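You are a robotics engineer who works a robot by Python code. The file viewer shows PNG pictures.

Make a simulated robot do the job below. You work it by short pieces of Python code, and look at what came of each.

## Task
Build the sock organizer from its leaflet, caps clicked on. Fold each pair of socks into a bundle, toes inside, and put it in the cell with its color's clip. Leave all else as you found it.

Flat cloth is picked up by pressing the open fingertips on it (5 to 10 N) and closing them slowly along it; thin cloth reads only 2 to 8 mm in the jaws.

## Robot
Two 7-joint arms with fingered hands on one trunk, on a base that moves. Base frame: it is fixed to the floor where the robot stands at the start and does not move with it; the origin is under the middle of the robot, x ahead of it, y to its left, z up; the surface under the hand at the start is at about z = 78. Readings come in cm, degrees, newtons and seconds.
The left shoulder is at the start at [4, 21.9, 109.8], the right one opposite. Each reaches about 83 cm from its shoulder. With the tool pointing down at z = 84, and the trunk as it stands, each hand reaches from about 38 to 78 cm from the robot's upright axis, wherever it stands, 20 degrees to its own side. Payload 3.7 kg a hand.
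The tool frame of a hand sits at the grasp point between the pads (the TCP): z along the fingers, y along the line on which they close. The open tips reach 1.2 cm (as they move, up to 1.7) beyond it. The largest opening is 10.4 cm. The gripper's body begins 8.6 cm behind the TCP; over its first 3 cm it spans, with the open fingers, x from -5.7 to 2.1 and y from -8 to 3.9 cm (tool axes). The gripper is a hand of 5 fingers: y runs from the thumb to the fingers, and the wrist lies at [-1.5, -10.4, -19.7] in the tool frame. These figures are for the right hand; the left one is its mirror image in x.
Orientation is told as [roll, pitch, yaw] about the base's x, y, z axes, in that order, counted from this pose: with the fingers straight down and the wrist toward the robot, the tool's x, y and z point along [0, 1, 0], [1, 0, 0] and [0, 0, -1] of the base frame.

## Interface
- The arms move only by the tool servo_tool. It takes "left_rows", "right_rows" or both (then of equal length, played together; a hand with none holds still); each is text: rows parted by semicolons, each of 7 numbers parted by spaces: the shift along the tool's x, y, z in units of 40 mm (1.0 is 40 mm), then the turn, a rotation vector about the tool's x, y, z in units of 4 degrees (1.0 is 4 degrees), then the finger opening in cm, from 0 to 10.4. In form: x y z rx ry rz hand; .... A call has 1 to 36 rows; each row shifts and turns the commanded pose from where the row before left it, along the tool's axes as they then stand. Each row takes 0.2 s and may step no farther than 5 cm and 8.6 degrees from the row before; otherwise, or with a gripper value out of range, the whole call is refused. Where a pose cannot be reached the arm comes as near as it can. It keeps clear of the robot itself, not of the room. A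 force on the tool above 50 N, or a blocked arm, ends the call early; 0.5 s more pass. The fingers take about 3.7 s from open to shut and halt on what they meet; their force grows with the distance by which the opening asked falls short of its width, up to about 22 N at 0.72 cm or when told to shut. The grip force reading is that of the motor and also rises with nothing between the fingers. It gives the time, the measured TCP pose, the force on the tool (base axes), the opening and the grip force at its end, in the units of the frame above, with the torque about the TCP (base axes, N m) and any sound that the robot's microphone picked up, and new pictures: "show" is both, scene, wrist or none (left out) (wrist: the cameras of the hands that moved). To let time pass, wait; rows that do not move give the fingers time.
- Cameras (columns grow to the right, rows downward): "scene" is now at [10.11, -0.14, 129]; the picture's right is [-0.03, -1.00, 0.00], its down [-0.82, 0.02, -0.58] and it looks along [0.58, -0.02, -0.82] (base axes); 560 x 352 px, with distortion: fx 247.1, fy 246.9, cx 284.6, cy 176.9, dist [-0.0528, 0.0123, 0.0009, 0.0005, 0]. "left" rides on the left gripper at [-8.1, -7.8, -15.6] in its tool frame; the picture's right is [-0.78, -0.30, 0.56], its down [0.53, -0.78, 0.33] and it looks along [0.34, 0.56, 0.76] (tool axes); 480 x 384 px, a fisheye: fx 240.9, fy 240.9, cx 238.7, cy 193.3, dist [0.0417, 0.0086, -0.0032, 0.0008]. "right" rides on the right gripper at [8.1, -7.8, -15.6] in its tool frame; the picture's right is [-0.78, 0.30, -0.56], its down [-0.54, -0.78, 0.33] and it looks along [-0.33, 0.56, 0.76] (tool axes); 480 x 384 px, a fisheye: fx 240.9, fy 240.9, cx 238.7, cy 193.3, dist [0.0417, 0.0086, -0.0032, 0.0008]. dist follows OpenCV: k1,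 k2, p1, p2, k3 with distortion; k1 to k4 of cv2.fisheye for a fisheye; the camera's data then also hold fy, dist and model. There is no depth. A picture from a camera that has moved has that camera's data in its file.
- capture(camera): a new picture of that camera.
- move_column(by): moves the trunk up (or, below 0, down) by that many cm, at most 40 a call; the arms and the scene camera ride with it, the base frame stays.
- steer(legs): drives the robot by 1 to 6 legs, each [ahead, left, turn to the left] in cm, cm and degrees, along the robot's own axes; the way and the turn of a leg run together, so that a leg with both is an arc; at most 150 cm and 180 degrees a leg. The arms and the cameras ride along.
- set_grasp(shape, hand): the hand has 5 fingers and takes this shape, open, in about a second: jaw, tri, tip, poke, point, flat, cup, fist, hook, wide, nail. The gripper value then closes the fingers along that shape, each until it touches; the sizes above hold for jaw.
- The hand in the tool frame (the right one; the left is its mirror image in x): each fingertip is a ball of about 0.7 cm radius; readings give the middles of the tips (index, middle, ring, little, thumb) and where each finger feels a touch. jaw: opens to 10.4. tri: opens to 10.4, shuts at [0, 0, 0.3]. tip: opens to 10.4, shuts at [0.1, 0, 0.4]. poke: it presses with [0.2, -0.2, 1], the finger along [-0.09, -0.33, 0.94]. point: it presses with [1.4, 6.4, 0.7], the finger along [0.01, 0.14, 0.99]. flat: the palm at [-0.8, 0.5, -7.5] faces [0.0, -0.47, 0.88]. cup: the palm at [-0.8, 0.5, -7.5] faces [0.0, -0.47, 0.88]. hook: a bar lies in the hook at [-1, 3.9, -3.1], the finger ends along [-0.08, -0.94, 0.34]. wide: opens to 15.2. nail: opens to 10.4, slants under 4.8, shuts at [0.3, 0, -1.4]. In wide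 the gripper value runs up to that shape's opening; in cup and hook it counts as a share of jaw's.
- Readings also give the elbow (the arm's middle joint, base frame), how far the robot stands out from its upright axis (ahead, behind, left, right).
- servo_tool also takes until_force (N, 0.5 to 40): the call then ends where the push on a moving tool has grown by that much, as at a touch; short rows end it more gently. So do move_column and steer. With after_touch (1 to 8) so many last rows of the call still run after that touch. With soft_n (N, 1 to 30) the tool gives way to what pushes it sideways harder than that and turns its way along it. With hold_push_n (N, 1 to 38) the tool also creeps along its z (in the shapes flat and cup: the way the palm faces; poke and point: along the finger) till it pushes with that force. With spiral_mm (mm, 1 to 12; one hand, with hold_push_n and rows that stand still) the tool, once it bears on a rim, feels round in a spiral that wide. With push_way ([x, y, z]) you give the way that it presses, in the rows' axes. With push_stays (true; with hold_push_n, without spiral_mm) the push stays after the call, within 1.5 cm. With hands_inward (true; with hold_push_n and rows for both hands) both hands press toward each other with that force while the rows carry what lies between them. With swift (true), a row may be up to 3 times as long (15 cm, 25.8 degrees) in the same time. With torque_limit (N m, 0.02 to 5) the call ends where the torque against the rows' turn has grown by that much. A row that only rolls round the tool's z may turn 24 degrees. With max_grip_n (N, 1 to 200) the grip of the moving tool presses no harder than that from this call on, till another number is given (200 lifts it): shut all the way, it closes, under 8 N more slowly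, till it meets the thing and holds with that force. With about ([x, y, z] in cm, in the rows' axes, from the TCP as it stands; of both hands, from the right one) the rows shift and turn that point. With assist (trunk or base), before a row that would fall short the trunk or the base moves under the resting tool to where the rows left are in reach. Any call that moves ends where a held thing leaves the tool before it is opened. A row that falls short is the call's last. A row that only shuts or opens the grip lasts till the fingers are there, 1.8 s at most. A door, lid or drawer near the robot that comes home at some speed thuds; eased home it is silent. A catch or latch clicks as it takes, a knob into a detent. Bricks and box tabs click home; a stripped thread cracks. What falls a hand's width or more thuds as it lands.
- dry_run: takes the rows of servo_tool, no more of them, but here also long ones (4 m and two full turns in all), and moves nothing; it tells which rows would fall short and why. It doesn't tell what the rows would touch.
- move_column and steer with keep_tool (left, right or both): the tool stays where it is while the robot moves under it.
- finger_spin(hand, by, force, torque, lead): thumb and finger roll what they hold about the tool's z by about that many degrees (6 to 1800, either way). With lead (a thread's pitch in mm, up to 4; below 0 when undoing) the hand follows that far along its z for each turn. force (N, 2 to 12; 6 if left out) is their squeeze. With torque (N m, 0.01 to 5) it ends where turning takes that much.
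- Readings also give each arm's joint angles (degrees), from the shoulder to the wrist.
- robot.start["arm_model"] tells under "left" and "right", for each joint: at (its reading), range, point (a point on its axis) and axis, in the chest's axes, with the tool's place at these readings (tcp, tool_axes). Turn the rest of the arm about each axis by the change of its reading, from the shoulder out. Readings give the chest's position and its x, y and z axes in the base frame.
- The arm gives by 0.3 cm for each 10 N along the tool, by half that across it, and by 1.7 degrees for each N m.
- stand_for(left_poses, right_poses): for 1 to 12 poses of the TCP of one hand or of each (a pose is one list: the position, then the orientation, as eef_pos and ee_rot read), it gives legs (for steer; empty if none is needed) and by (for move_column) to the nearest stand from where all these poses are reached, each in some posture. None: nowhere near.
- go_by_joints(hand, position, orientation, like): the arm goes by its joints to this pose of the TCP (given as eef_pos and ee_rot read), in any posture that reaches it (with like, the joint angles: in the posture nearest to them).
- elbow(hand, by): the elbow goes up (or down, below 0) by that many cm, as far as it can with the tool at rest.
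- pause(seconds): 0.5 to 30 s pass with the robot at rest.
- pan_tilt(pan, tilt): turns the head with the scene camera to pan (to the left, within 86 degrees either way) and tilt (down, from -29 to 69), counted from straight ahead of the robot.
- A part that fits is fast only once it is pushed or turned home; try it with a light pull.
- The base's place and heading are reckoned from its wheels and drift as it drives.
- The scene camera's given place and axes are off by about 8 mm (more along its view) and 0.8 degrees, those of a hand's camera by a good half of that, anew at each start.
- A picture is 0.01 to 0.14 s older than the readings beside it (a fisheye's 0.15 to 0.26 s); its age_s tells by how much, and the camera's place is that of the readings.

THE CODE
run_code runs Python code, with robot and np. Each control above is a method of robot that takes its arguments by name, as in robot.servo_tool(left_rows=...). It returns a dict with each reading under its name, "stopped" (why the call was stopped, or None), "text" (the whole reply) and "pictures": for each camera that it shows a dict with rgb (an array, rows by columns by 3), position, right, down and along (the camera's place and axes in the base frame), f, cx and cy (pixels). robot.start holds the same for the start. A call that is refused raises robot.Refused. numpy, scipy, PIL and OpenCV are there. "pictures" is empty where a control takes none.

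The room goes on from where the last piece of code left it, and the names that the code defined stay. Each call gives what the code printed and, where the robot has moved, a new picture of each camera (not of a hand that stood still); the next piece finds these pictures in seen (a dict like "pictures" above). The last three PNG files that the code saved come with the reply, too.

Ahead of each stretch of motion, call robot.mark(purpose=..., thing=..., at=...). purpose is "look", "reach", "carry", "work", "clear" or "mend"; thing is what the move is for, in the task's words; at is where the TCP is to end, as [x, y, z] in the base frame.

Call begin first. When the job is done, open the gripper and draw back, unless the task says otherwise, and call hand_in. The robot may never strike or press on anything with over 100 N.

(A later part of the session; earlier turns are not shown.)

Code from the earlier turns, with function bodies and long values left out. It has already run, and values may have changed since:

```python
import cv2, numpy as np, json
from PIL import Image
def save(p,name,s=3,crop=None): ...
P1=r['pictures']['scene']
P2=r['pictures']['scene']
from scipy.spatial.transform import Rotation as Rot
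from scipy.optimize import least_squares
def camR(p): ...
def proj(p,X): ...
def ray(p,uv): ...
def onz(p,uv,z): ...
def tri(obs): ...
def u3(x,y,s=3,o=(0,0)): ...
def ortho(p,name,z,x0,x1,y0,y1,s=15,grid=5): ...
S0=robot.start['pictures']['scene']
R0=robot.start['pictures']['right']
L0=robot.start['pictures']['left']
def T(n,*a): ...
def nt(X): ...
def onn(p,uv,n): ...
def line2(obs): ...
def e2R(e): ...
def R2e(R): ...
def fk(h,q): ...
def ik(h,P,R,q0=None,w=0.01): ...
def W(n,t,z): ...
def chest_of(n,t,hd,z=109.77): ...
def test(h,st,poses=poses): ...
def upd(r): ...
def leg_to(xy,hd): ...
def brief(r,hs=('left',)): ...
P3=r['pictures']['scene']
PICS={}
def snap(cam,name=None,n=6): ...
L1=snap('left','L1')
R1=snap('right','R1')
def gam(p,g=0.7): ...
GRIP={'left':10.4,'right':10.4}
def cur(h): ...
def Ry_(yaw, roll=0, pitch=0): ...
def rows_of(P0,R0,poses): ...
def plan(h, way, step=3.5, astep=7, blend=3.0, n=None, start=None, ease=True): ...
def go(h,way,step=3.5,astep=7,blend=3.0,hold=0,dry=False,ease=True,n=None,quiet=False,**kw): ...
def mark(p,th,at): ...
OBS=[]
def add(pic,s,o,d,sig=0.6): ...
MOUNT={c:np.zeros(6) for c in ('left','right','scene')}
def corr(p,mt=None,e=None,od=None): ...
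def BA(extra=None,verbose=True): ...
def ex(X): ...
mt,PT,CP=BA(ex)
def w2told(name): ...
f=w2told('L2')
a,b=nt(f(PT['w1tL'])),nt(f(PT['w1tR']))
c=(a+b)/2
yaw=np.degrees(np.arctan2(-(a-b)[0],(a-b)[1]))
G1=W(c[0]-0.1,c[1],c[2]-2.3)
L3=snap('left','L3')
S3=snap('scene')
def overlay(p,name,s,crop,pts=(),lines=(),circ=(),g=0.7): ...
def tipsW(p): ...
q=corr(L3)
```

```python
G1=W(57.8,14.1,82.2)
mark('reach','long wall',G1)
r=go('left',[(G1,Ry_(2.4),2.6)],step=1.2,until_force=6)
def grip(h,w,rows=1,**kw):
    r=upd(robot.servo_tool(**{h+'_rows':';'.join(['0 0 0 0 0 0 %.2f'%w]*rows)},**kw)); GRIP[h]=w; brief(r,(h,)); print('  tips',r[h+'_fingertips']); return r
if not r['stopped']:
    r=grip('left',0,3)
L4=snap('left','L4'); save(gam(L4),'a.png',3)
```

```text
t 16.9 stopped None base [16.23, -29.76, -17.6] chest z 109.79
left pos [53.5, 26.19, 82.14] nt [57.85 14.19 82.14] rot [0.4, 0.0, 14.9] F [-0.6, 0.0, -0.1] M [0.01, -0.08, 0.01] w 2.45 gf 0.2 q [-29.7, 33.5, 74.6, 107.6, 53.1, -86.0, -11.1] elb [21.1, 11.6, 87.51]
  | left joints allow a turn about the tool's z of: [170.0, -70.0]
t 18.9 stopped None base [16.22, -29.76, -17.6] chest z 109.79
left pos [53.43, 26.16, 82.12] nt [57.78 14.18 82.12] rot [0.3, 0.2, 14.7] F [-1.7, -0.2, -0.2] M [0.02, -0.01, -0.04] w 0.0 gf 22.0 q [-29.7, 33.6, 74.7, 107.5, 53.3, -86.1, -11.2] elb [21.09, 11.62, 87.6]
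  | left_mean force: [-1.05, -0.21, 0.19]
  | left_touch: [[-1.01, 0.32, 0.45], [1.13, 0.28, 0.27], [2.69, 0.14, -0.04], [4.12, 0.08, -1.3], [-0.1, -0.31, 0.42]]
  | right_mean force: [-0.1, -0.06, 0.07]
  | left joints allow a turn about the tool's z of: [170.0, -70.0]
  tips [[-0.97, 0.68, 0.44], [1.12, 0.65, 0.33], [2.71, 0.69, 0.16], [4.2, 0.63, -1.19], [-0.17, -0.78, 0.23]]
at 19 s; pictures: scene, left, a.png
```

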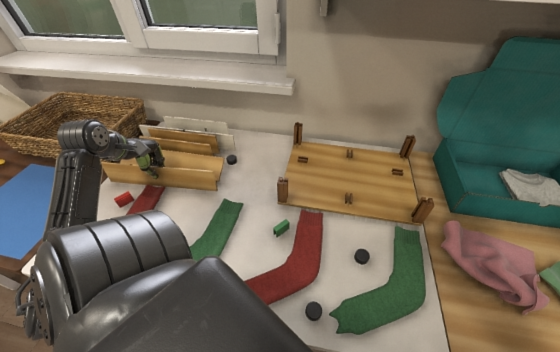

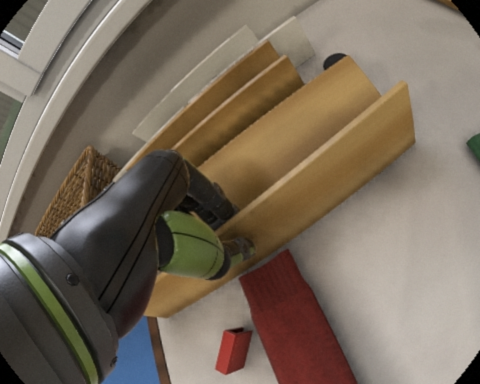

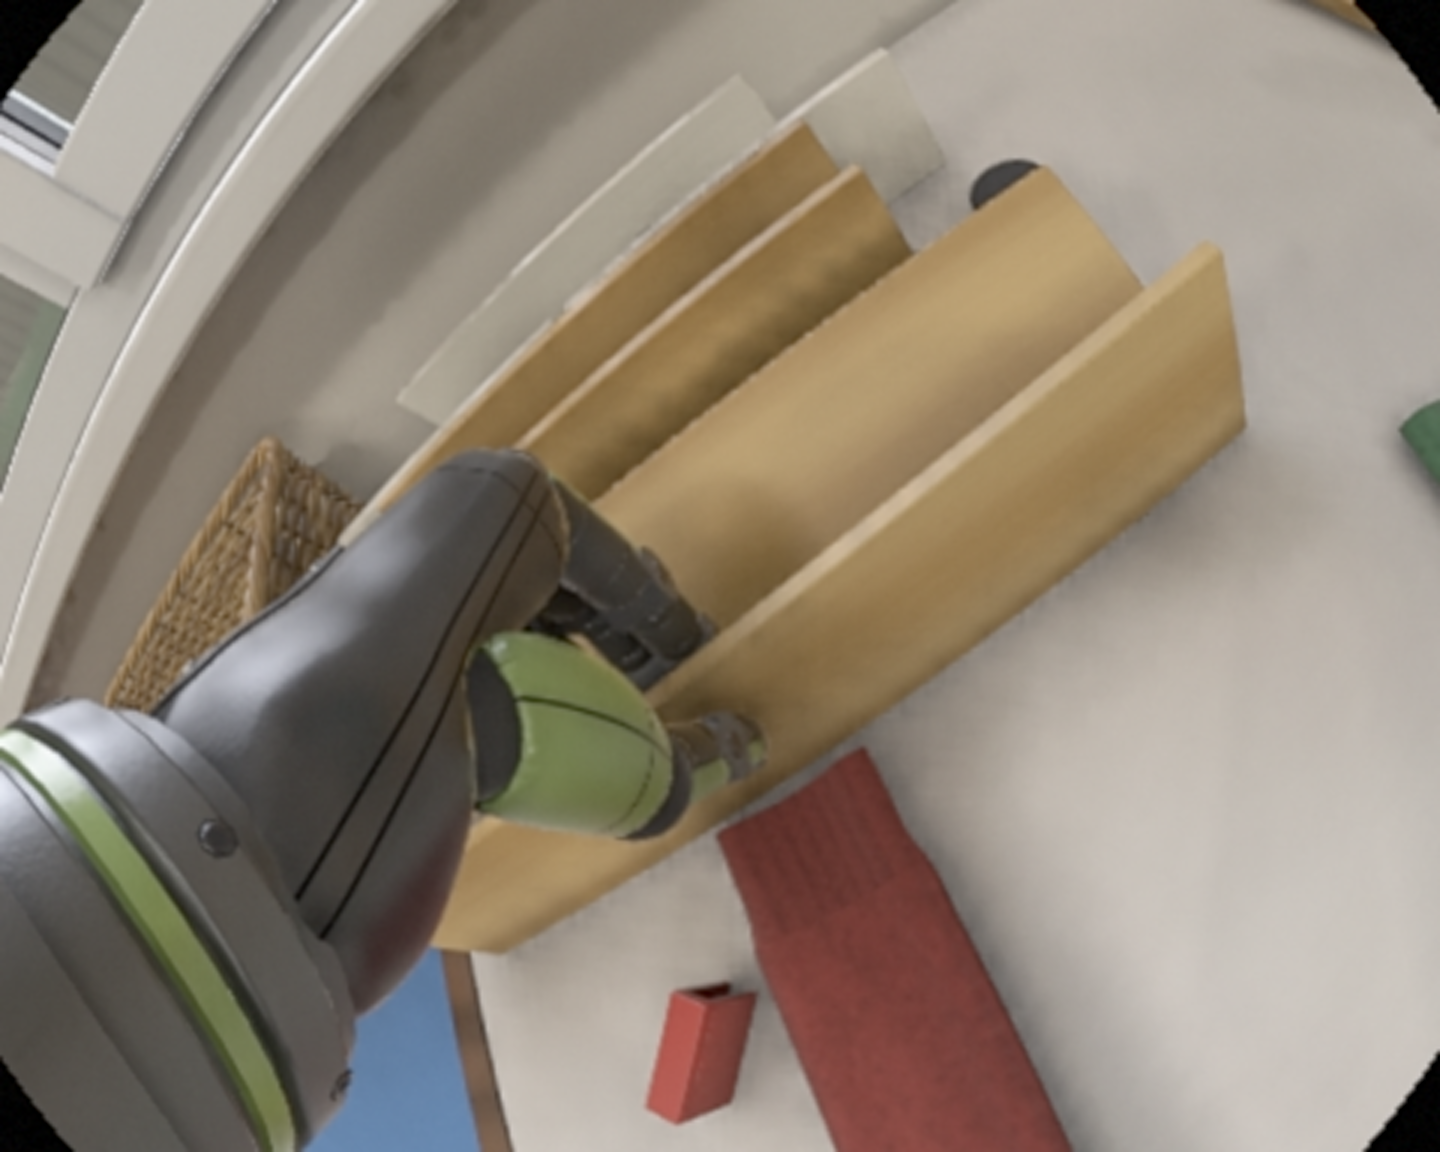

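```python
S4=snap('scene','S4'); save(gam(S4),'c.png',9,(90,105,260,225))
save(gam(L4),'a.png',6,(200,0,440,220))
```

```text
at 19 s; pictures: c.png, a.png
```

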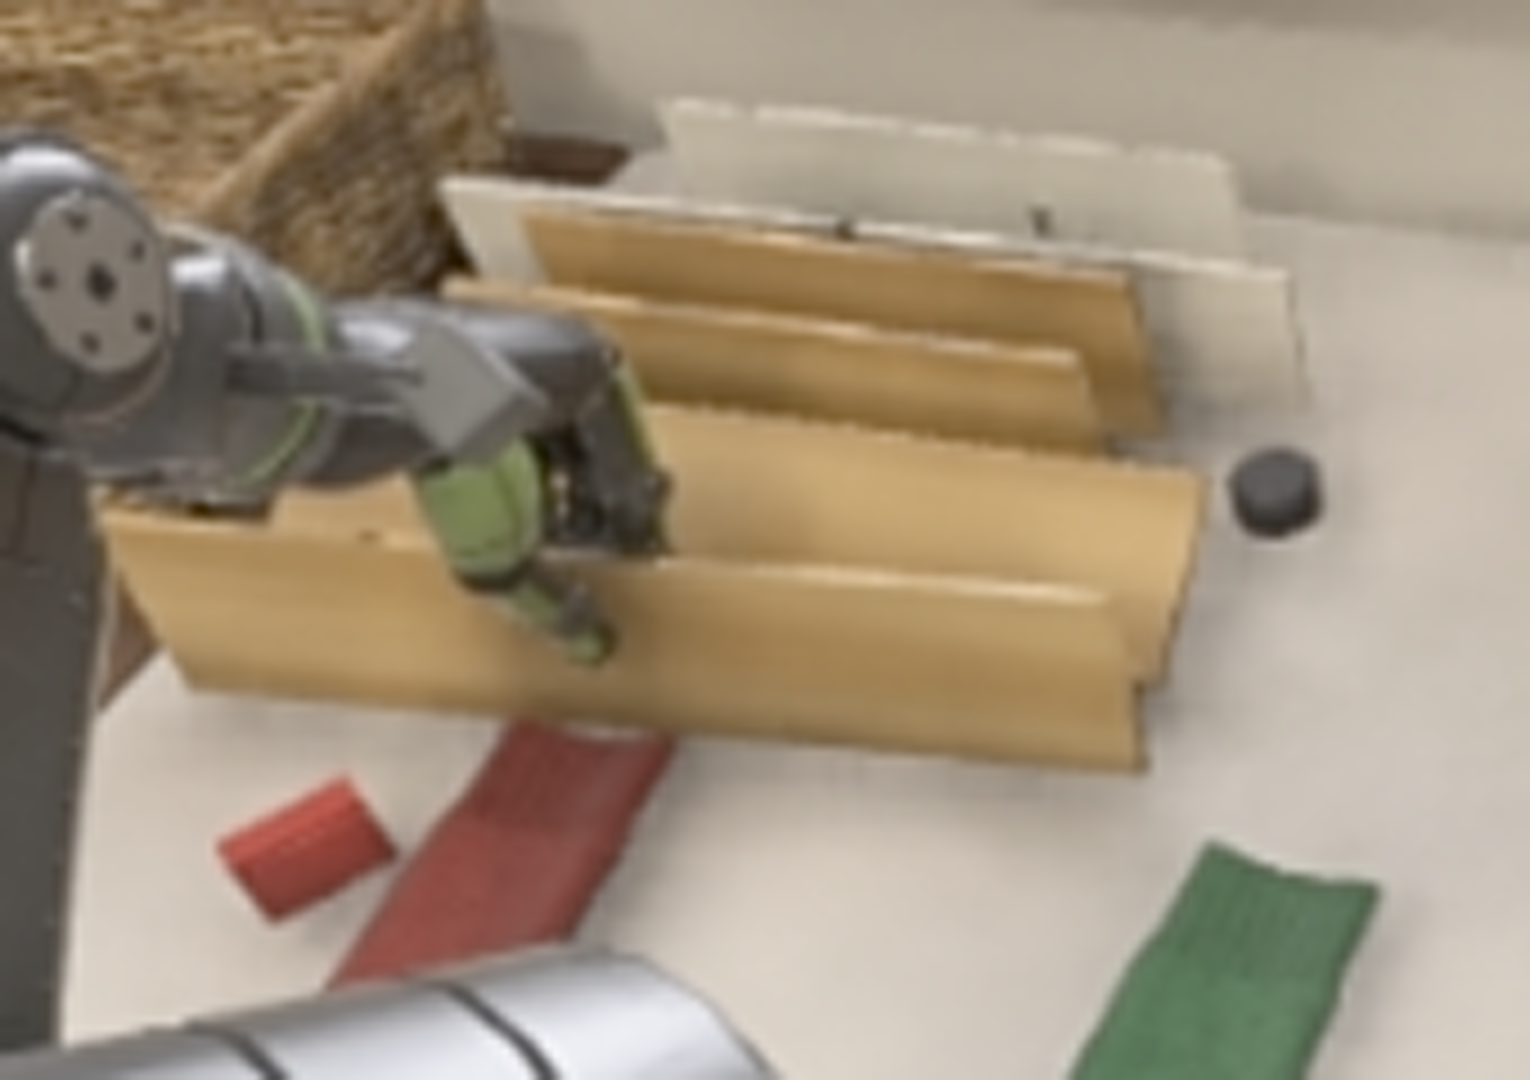

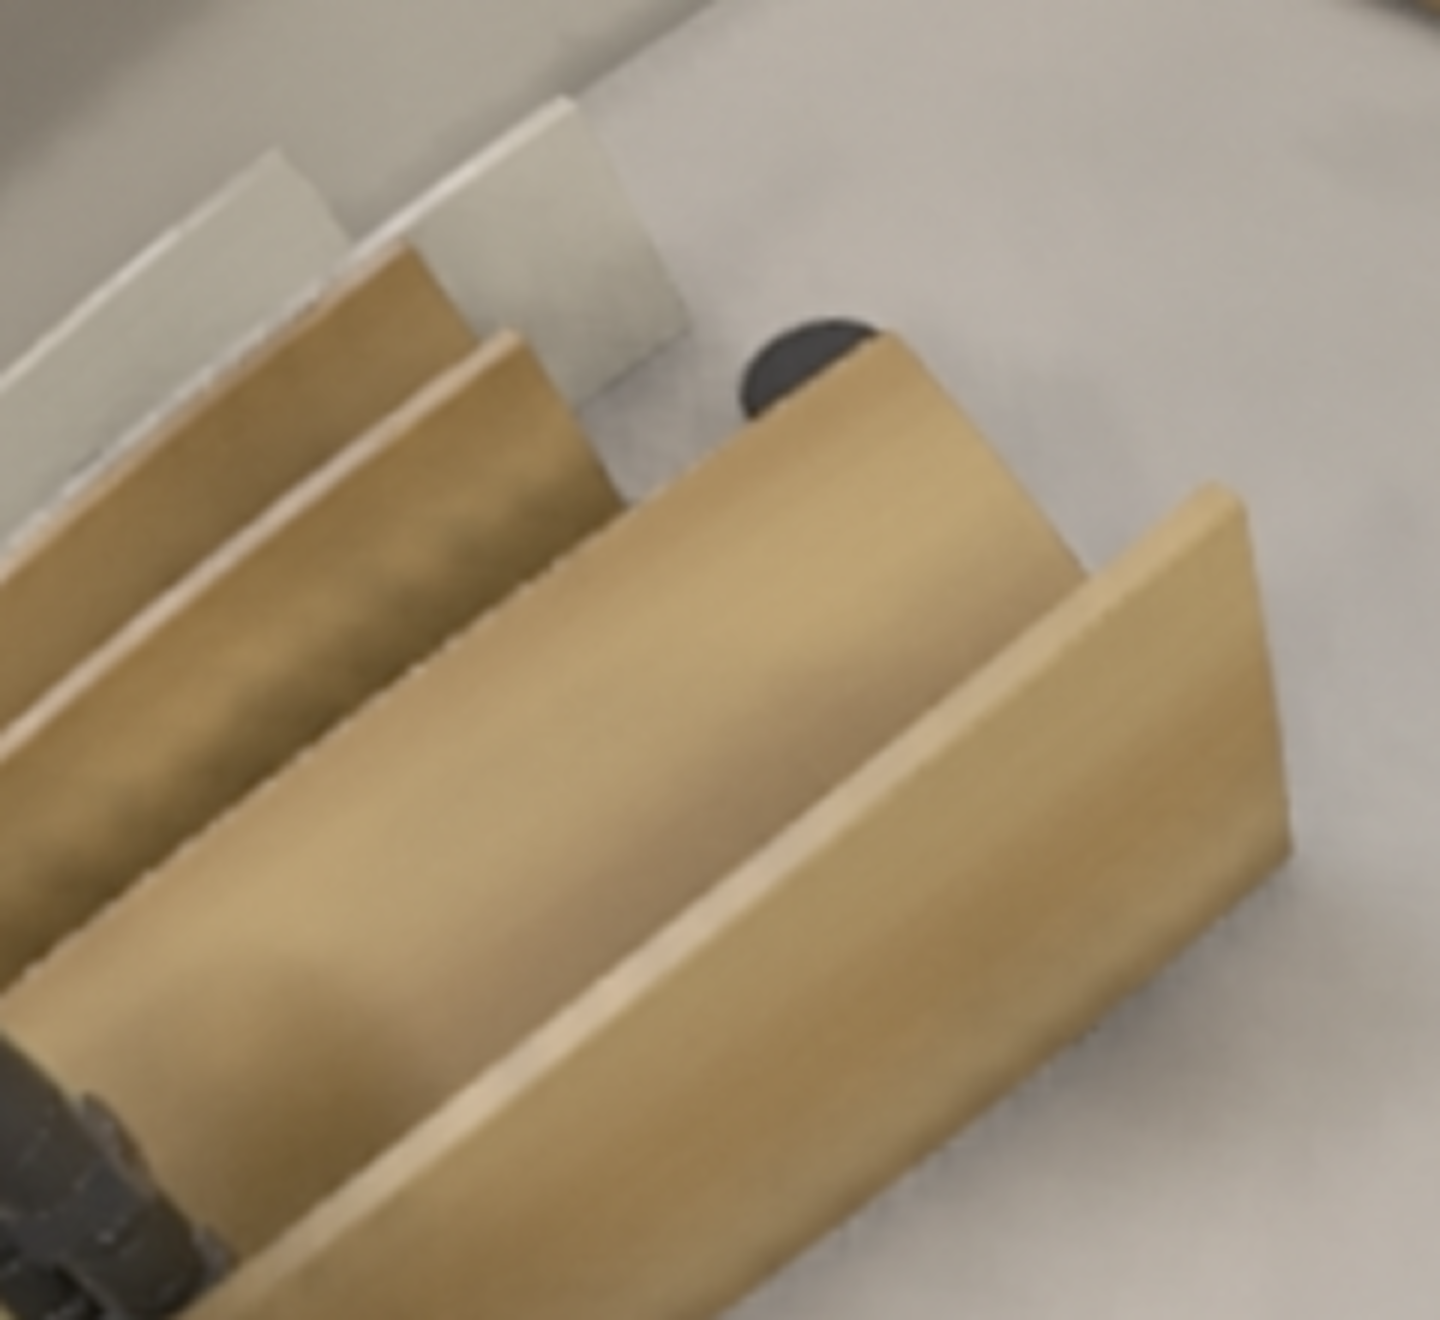

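```python
MOUNT.update({k:v.copy() for k,v in mt.items()})
P2['cam']='scene';P3['cam']='scene'
od0=np.array([-0.77,0.19,0.7])
P2c=corr(P2,od=od0);P3c=corr(P3)
print('shelf FL bot',nt(tri([(P2c,u3(620,713)),(P3c,u3(24,918,6,(170,60))),(CP['P1'],u3(135,214))])[0]))
X,e=tri([(CP['S0'],u3(1101,184,6,(100,0))),(CP['R0'],u3(630,102)),(P2c,u3(541,968)),(CP['S2'],np.array([293.5,95.]))]);print('sill FR bot',nt(X),e)
X,e=tri([(CP['L1'],u3(741,1409,5,(200,60))),(CP['S2'],u3(539,474,6,(190,100)))]);print('FL peg',nt(X),e)
X,e=tri([(CP['L1'],u3(1297,245,5,(200,60))),(CP['S2'],u3(1440,598,6,(190,100)))]);print('FR peg',nt(X),e)
X,e=tri([(CP['L1'],u3(586,87,5,(200,60))),(CP['S2'],u3(1332,213,6,(190,100))),(CP['R1'],u3(485,110,6,(0,20)))]);print('BR peg',nt(X),e)
P,R=cur('left')
mark('carry','long wall',W(84,-37.7,93))
r=go('left',[(P+[0,0,3],R)],step=1.2,until_force=8)
L5=snap('left','L5'); save(gam(L5),'a.png',3)
```

```text
shelf FL bot [ 69.47 -21.28 123.14]
sill FR bot [ 87.61 -18.27  94.05] [array([-0.4,  0.3]), array([-0.,  1.]), array([ 0.3, -0.7]), array([-0.3, -0.2])]
FL peg [ 59.68 -20.83  86.41] [array([-1. ,  1.2]), array([0.8, 0.3])]
FR peg [ 60.56 -55.55  86.79] [array([ 0. , -0.1]), array([-0.1,  0. ])]
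BR peg [ 85.68 -55.02  86.49] [array([-0.7,  0. ]), array([0.7, 0.2]), array([-0.7,  0.2])]
t 20.6 stopped None base [16.23, -29.76, -17.6] chest z 109.79
left pos [53.46, 26.12, 85.15] nt [57.8  14.13 85.15] rot [0.3, 0.0, 14.9] F [0.0, 0.0, -1.2] M [0.0, -0.02, 0.01] w 0.0 gf 21.9 q [-30.2, 36.5, 77.5, 109.0, 54.8, -90.1, -8.9] elb [21.7, 12.78, 88.61]
  | left_touch: [[-0.59, 0.48, 0.44], [1.02, 0.19, 0.25], [2.59, -0.13, -0.11], -, [-0.04, -0.2, 0.38]]
  | left joints allow a turn about the tool's z of: [140.0, -70.0]
at 21 s; pictures: scene, left, a.png
```

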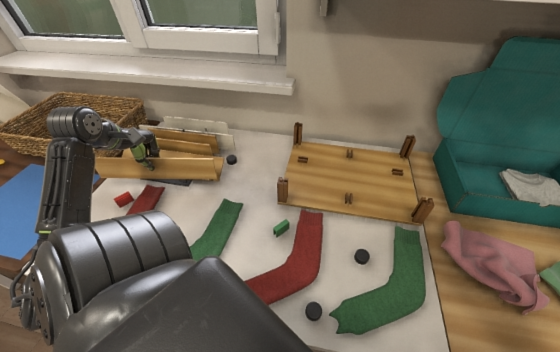

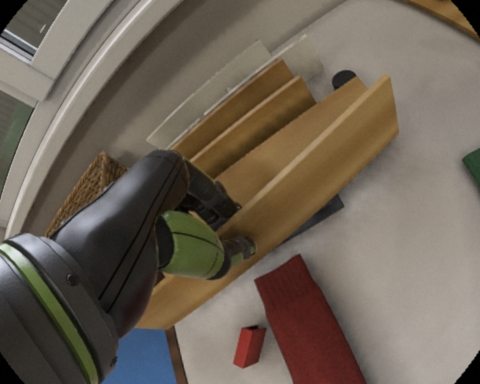

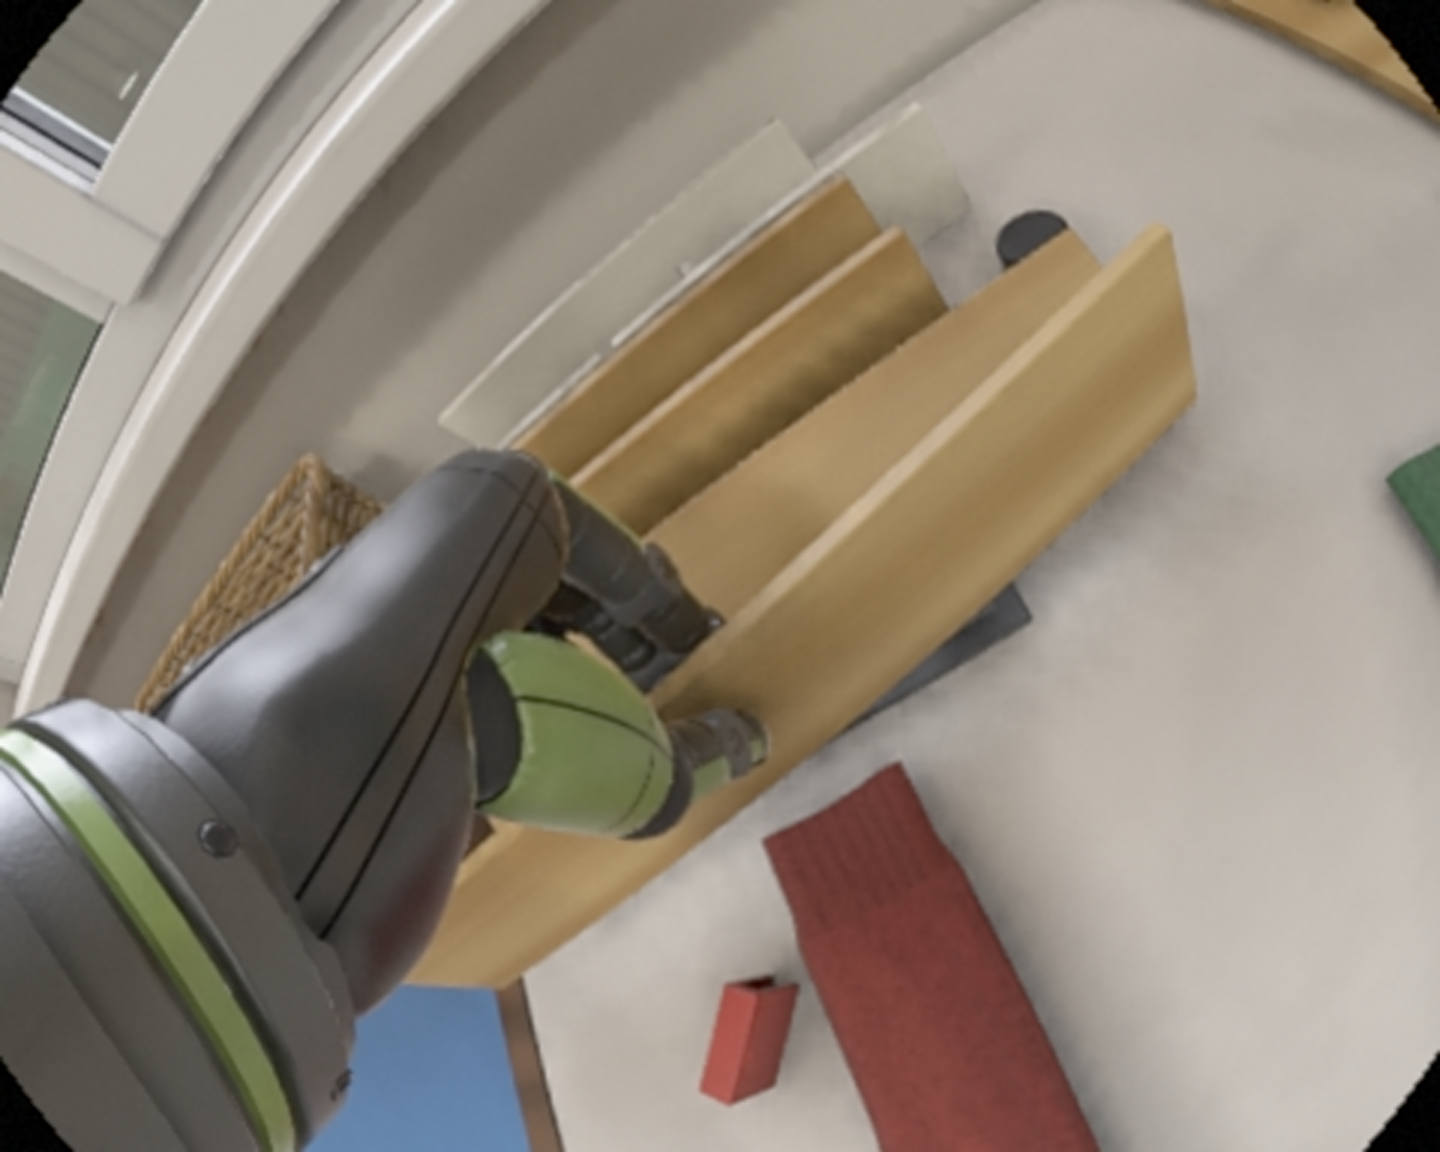

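```python
from scipy.ndimage import map_coordinates, gaussian_filter
HANDPOLY=np.array([(0,690),(90,685),(160,690),(330,530),(440,440),(540,435),(670,535),(740,615),(720,660),(690,690),(780,700),(785,775),(705,820),(650,855),(490,830),(430,960),(370,1030),(320,1152),(0,1152)])/3
def hmask(h='left',poly=HANDPOLY):
    mk=np.zeros((384,480),np.uint8); cv2.fillPoly(mk,[np.round(poly).astype(np.int32)],1)
    yy,xx=np.mgrid[:384,:480]; mk[np.hypot(xx-239,yy-192)>268]=1
    return mk if h=='left' else mk[:,::-1]
def tcam(p):
    # camera expressed in the tool frame (exact, with mount correction)
    q=dict(p); h=p['cam']; sx=-1 if h=='left' else 1
    C=TC[h]; q['position']=C[0]; q['right'],q['down'],q['along']=C[1]; return corr(q)
TC={}
for h in ('left','right'):
    ps=[p for p in PICS.values() if p['cam']==h and 'tcp' in p]
    TC[h]=(np.mean([p['R'].T@(p['position']-p['tcp']) for p in ps],0),np.mean([camR(p)@p['R'] for p in ps],0)); print(TC[h])
def edge_meas(p,A,B,N,rng,mask=None,minq=4,chan=None,trim=0.05):
    s=np.linspace(trim,1-trim,N); X=A+(B-A)*s[:,None]; u=proj(p,X); u2=proj(p,X+(B-A)*1e-3); d=u2-u; d/=np.linalg.norm(d,axis=1)[:,None]; nr=np.c_[-d[:,1],d[:,0]]
    o=np.arange(-rng-.5,rng+.51,.25); im=p['avg'] if 'avg' in p else p['rgb'].astype(float); Hh,Ww=im.shape[:2]; out=[]
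    for i in range(N):
        if not(3<u[i,0]<Ww-4 and 3<u[i,1]<Hh-4): continue
        if mask is not None and mask[int(u[i,1]),int(u[i,0])]: continue
        pr=0
        for a in (-1,0,1):
            pts=u[i]+o[:,None]*nr[i]+a*d[i]; pr=pr+np.stack([map_coordinates(im[...,c],[pts[:,1],pts[:,0]],order=1) for c in range(3)],1)/3
        if chan is not None: pr=pr@np.array(chan)[:,None]
        g=np.linalg.norm(pr[4:]-pr[:-4],axis=1); oo=o[2:-2]; g=np.convolve(np.pad(g,1,'edge'),[.25,.5,.25],'valid'); j=np.argmax(g)
        if j==0 or j==len(g)-1 or g[j]<minq: continue
        den=g[j-1]-2*g[j]+g[j+1]; off=oo[j]+(0.25*.5*(g[j-1]-g[j+1])/den if den<0 else 0)
        out.append((s[i],u[i]+off*nr[i],nr[i],g[j]))
    return out
def fit_edges(model,x0,views,prior=None,rngs=(5,3,2,1.5),sig=.3,minq=4,verbose=True):
    # model(x)-> dict name:(A,B); views: list of (pic,[edge names or (name,N)],mask)
    x=np.array(x0,float)
    for rng in rngs:
        E=model(x); M=[]
        for p,names,mask in views:
            for nm in names:
                A,B=E[nm]; N=int(np.clip(np.linalg.norm(proj(p,A)-proj(p,B))/3,3,30))
                ms=edge_meas(p,A,B,N,rng,mask,minq,trim=min(.25,2/max(np.linalg.norm(proj(p,A)-proj(p,B)),1)))
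                if ms: M.append((p,nm,np.array([m_[0] for m_ in ms]),np.array([m_[1] for m_ in ms]),np.array([m_[2] for m_ in ms])))
        def res(x,split=False):
            E=model(x); out=[((proj(p,E[nm][0]+(E[nm][1]-E[nm][0])*s[:,None])-u)*nr).sum(1) for p,nm,s,u,nr in M]
            if split: return out
            o=np.concatenate(out)/sig
            return np.r_[o,prior(x)] if prior else o
        s=least_squares(res,x,loss='cauchy',f_scale=1.5); x=s.x
    if verbose:
        print(' '.join('%s:%d/%.2f/%.2f'%(m_[1],len(r_),np.median(r_),r_.std()) for m_,r_ in zip(M,res(x,True))))
        try: print('sd',np.sqrt(np.diag(np.linalg.inv(s.jac.T@s.jac))))
        except: pass
    return x
def boxedges(c,R,L,T,H):
    # local axes: x length, y thickness, z height (down, as tool)
    P=lambda a,b,d:c+R@np.array([a*L/2,b*T/2,d*H/2]); E={}
    for b,bn in((-1,'n'),(1,'f')):
        E['top'+bn]=(P(-1,b,-1),P(1,b,-1)); E['bot'+bn]=(P(-1,b,1),P(1,b,1))
        E['m'+bn]=(P(-1,b,-1),P(-1,b,1)); E['p'+bn]=(P(1,b,-1),P(1,b,1))
    for a,an in((-1,'m'),(1,'p')):
        E[an+'top']=(P(a,-1,-1),P(a,1,-1)); E[an+'bot']=(P(a,-1,1),P(a,1,1))
    return E
def xR(x): return Rot.from_rotvec(np.radians(x[3:6])).as_matrix()
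def pmodel(x): return boxedges(x[:3],xR(x),x[6],x[7],x[8])
def corner_init(q,cs,dims,x0):
    def f(x):
        c,R=x[:3],xR(x); o=[proj(q,c+R@(np.array(k)*dims/2))-uv for k,uv in cs]
        return np.r_[np.concatenate(o),((-c)@R[:,1]+.1)/.1,(x-x0)*.05]
    s=least_squares(f,x0); print('init',s.x,np.round(s.fun[:-6],1)); return np.r_[s.x,dims]
q=tcam(L5); dims=np.array([33.0,.6,7.0])
x=corner_init(q,[((-1,-1,-1),u3(1171,233)),((-1,-1,1),u3(1197,399)),((1,-1,1),u3(506,990))],dims,np.array([0,0,1.2,0,0,-10.]))
def mkprior(dims,sd=(.15,.05,.05),y0=.15):
    return lambda x:np.r_[(x[6:9]-dims)/np.array(sd),((np.array([0,y0,.4])-x[:3])@xR(x)[:,1])/.05]
x=fit_edges(pmodel,x,[(q,['topf','topn','botn','mn','pn'],hmask())],mkprior(dims)); print(x); X5=x
E=pmodel(x); overlay(q,'a.png',5,(120,60,420,345),lines=[E[k] for k in ['topf','topn','botn','mn','pn','mtop']]);
```

```text
(array([ -8.12,  -7.74, -15.58]), array([[-0.78, -0.3 ,  0.56],
       [ 0.54, -0.78,  0.33],
       [ 0.33,  0.55,  0.76]]))
(array([  8.12,  -7.73, -15.6 ]), array([[-0.78,  0.3 , -0.56],
       [-0.54, -0.78,  0.33],
       [-0.34,  0.56,  0.76]]))
init [  0.43  -0.05   1.33   2.76  -0.5  -10.97] [ 0.1 -0.2 -0.1  0.2  0.1 -0.   0. ]
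topf:13/-0.04/0.16 topn:14/-0.07/0.21 botn:27/-0.01/0.27 mn:19/-0.02/0.17 pn:10/0.01/0.18
sd [0.07 0.06 0.11 0.3  0.25 0.15 0.2  0.01 0.04]
[  0.11   0.13   1.26   4.56   0.68 -11.35  32.87   0.5    7.  ]
at 21 s; pictures: a.png
```

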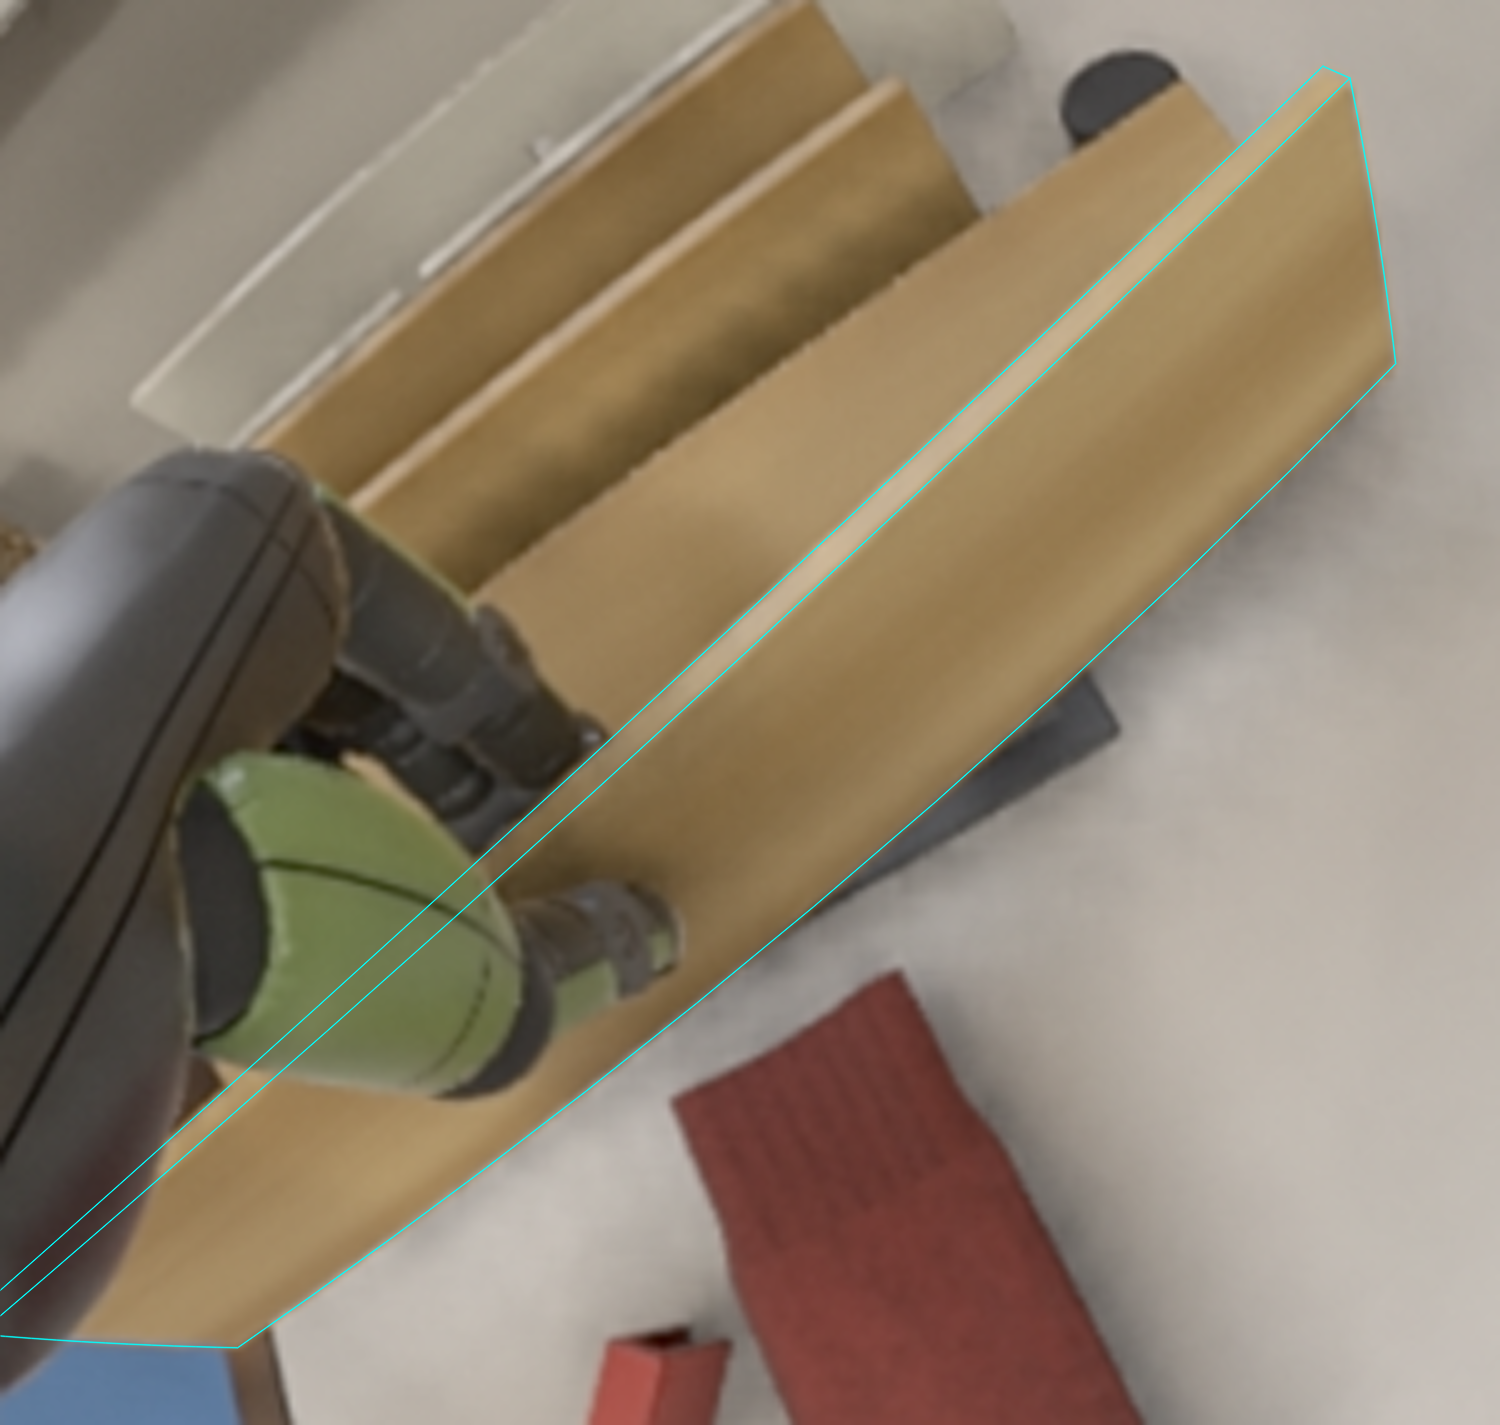

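```python
def tool_for(c,Rp,xin):
    R=Rp@xR(xin).T; return c-R@xin[:3],R
Pt,Rt=tool_for(W(84.0,-37.7,91.7),Ry_(1.7),X5); print(nt(Pt),R2e(Rt))
P,R=cur('left')
way=[(P+[0,0,7.5],R),(W(68,-20,93.2),Rt),(Pt,Rt)]
go('left',way,dry=True,step=3)
mark('carry','long wall',Pt)
r=go('left',way,step=3,hold=2)
L6=snap('left','L6'); L6['stand']=1; S6=snap('scene','S6'); save(gam(L6),'a.png',3);save(gam(S6),'c.png',6,(200,0,460,240))
```

```text
[ 83.75 -37.77  92.95] [-0.22 -4.6   2.65]
25 every row is in reach
left fingertips at the last pose, as now bent (base frame): [[90.8, -19.5, 92.7], [90.5, -17.9, 92.7], [90.1, -16.3, 93.0], [89.9, -14.8, 94.2], [89.2, -19.2, 92.6]]
t 26.9 stopped None base [16.23, -29.76, -17.6] chest z 109.73
left pos [89.79, -19.06, 93.02] nt [ 83.67 -37.75  93.02] rot [-0.2, -4.8, 2.6] F [-0.4, -0.4, -0.5] M [0.08, -0.02, 0.07] w 0.0 gf 22.1 q [-60.8, 145.7, 40.0, 74.1, 82.9, -43.1, 67.0] elb [55.1, -1.5, 121.6]
  | left_mean force: [-0.5, -0.4, -0.66]
  | left_touch: [[-0.61, 0.42, 0.34], [1.11, 0.22, 0.35], [2.67, 0.04, -0.05], -, [-0.03, -0.23, 0.29]]
  | right_mean force: [-0.01, -0.01, 0.01]
  | left joints allow a turn about the tool's z of: [30.0, -10.0]
at 27 s; pictures: scene, left, a.png, c.png
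```

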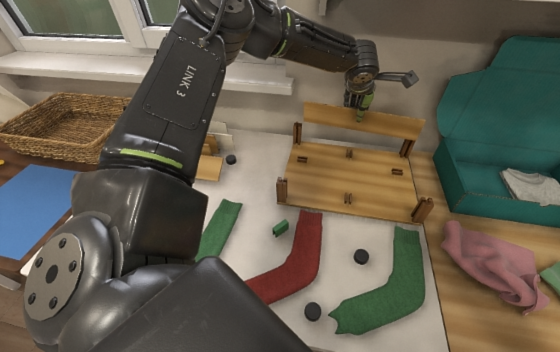

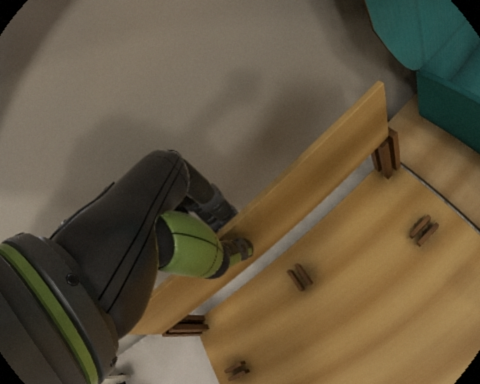

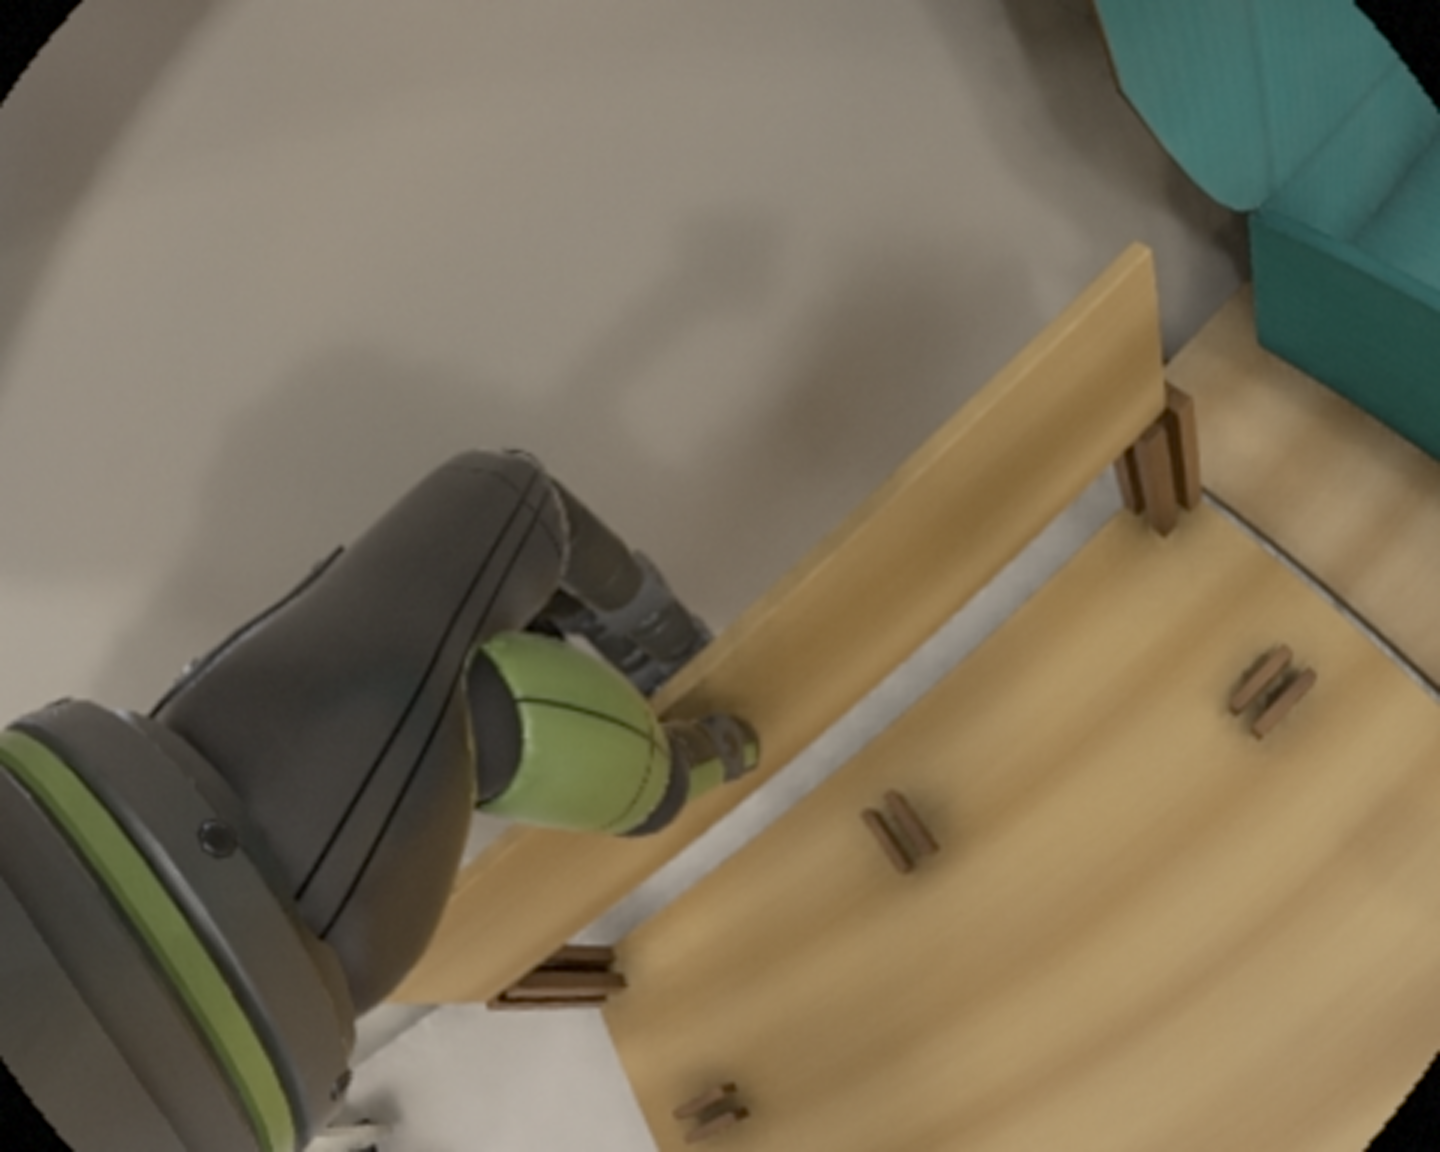

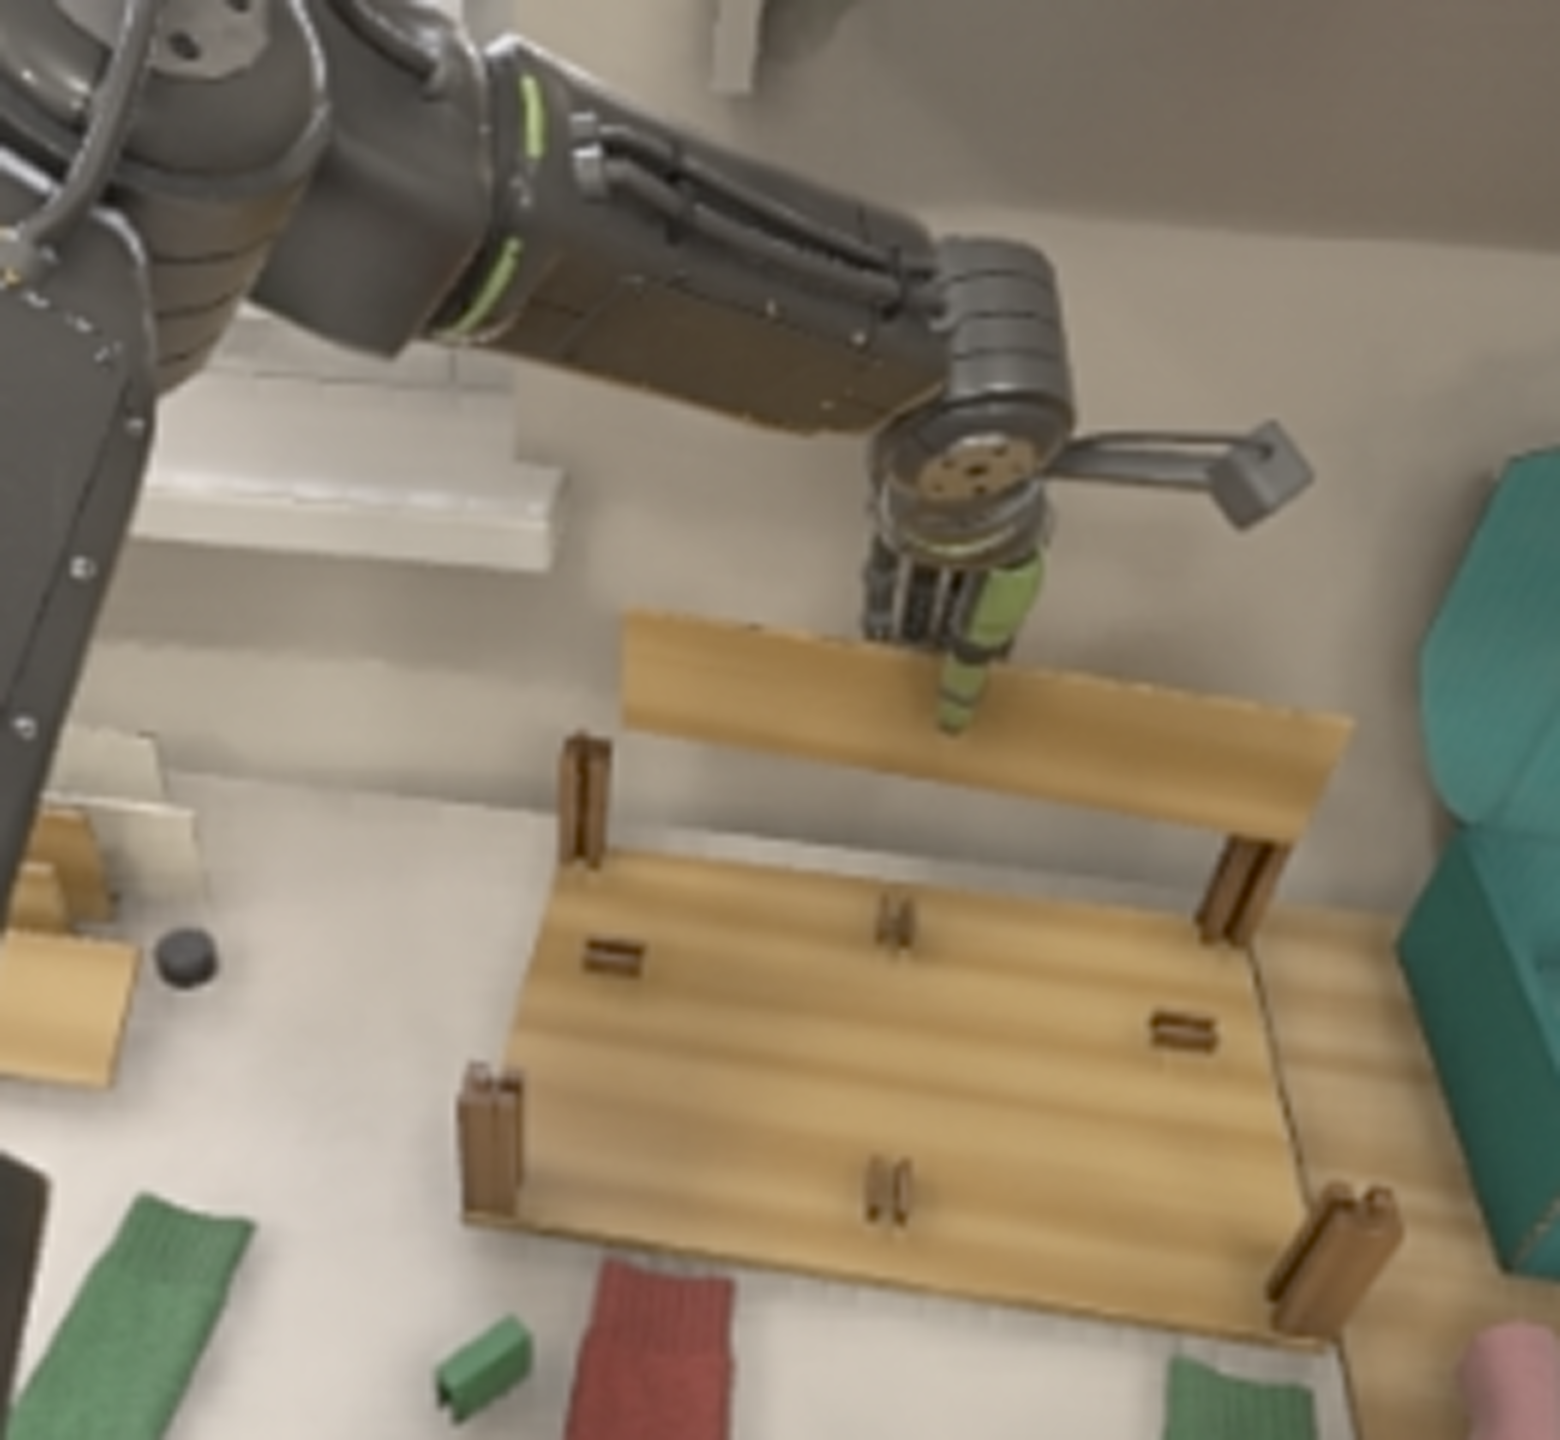

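```python
def tile(ims,name,cols=None):
    cols=cols or len(ims); h=max(i.shape[0] for i in ims); w=max(i.shape[1] for i in ims); rows=-(-len(ims)//cols)
    out=np.zeros((rows*h,cols*w,3),np.uint8)
    for k,i in enumerate(ims): out[(k//cols)*h:(k//cols)*h+i.shape[0],(k%cols)*w:(k%cols)*w+i.shape[1]]=i
    Image.fromarray(out).save(name)
def crop(p,s,cr,g=.6):
    x0,y0,x1,y1=cr; return cv2.resize(np.ascontiguousarray(gam(p,g)[y0:y1,x0:x1]),None,fx=s,fy=s,interpolation=cv2.INTER_CUBIC)
tile([crop(L6,14,(360,120,420,185)),crop(L6,14,(155,295,215,360))],'a.png')
tile([crop(L1,16,(325,310,375,360)),crop(L1,16,(430,100,480,150)),crop(L1,16,(210,220,260,270)),crop(R1,16,(25,148,75,198))],'b.png',2)
q=tcam(L6)
x=corner_init(q,[((-1,-1,-1),u3(1151,250)),((-1,-1,1),u3(1167,412)),((1,-1,1),u3(486,1003))],np.array([32.9,.5,7]),X5[:6])
dims=np.array([32.9,.5,7.0])
X6=fit_edges(pmodel,x,[(q,['topf','topn','botn','mn','pn'],hmask())],mkprior(dims,y0=.1)); print(X6)
E=pmodel(X6); overlay(q,'c.png',5,(120,60,420,345),lines=[E[k] for k in ['topf','topn','botn','mn','pn','mtop']]);
```

```text
init [  0.82  -0.1    1.22   1.15   2.39 -12.84] [-0.1  0.2  0.2 -0.2 -0.1  0.1 -0. ]
topf:13/-0.04/0.22 topn:9/0.04/0.12 botn:28/-0.07/0.22 mn:17/-0.01/0.20 pn:9/-0.06/0.27
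sd [0.09 0.06 0.09 0.42 0.34 0.21 0.15 0.02 0.08]
[  0.44   0.21   1.38   1.48   4.17 -13.81  32.89   0.59   6.86]
at 27 s; pictures: a.png, b.png, c.png
```

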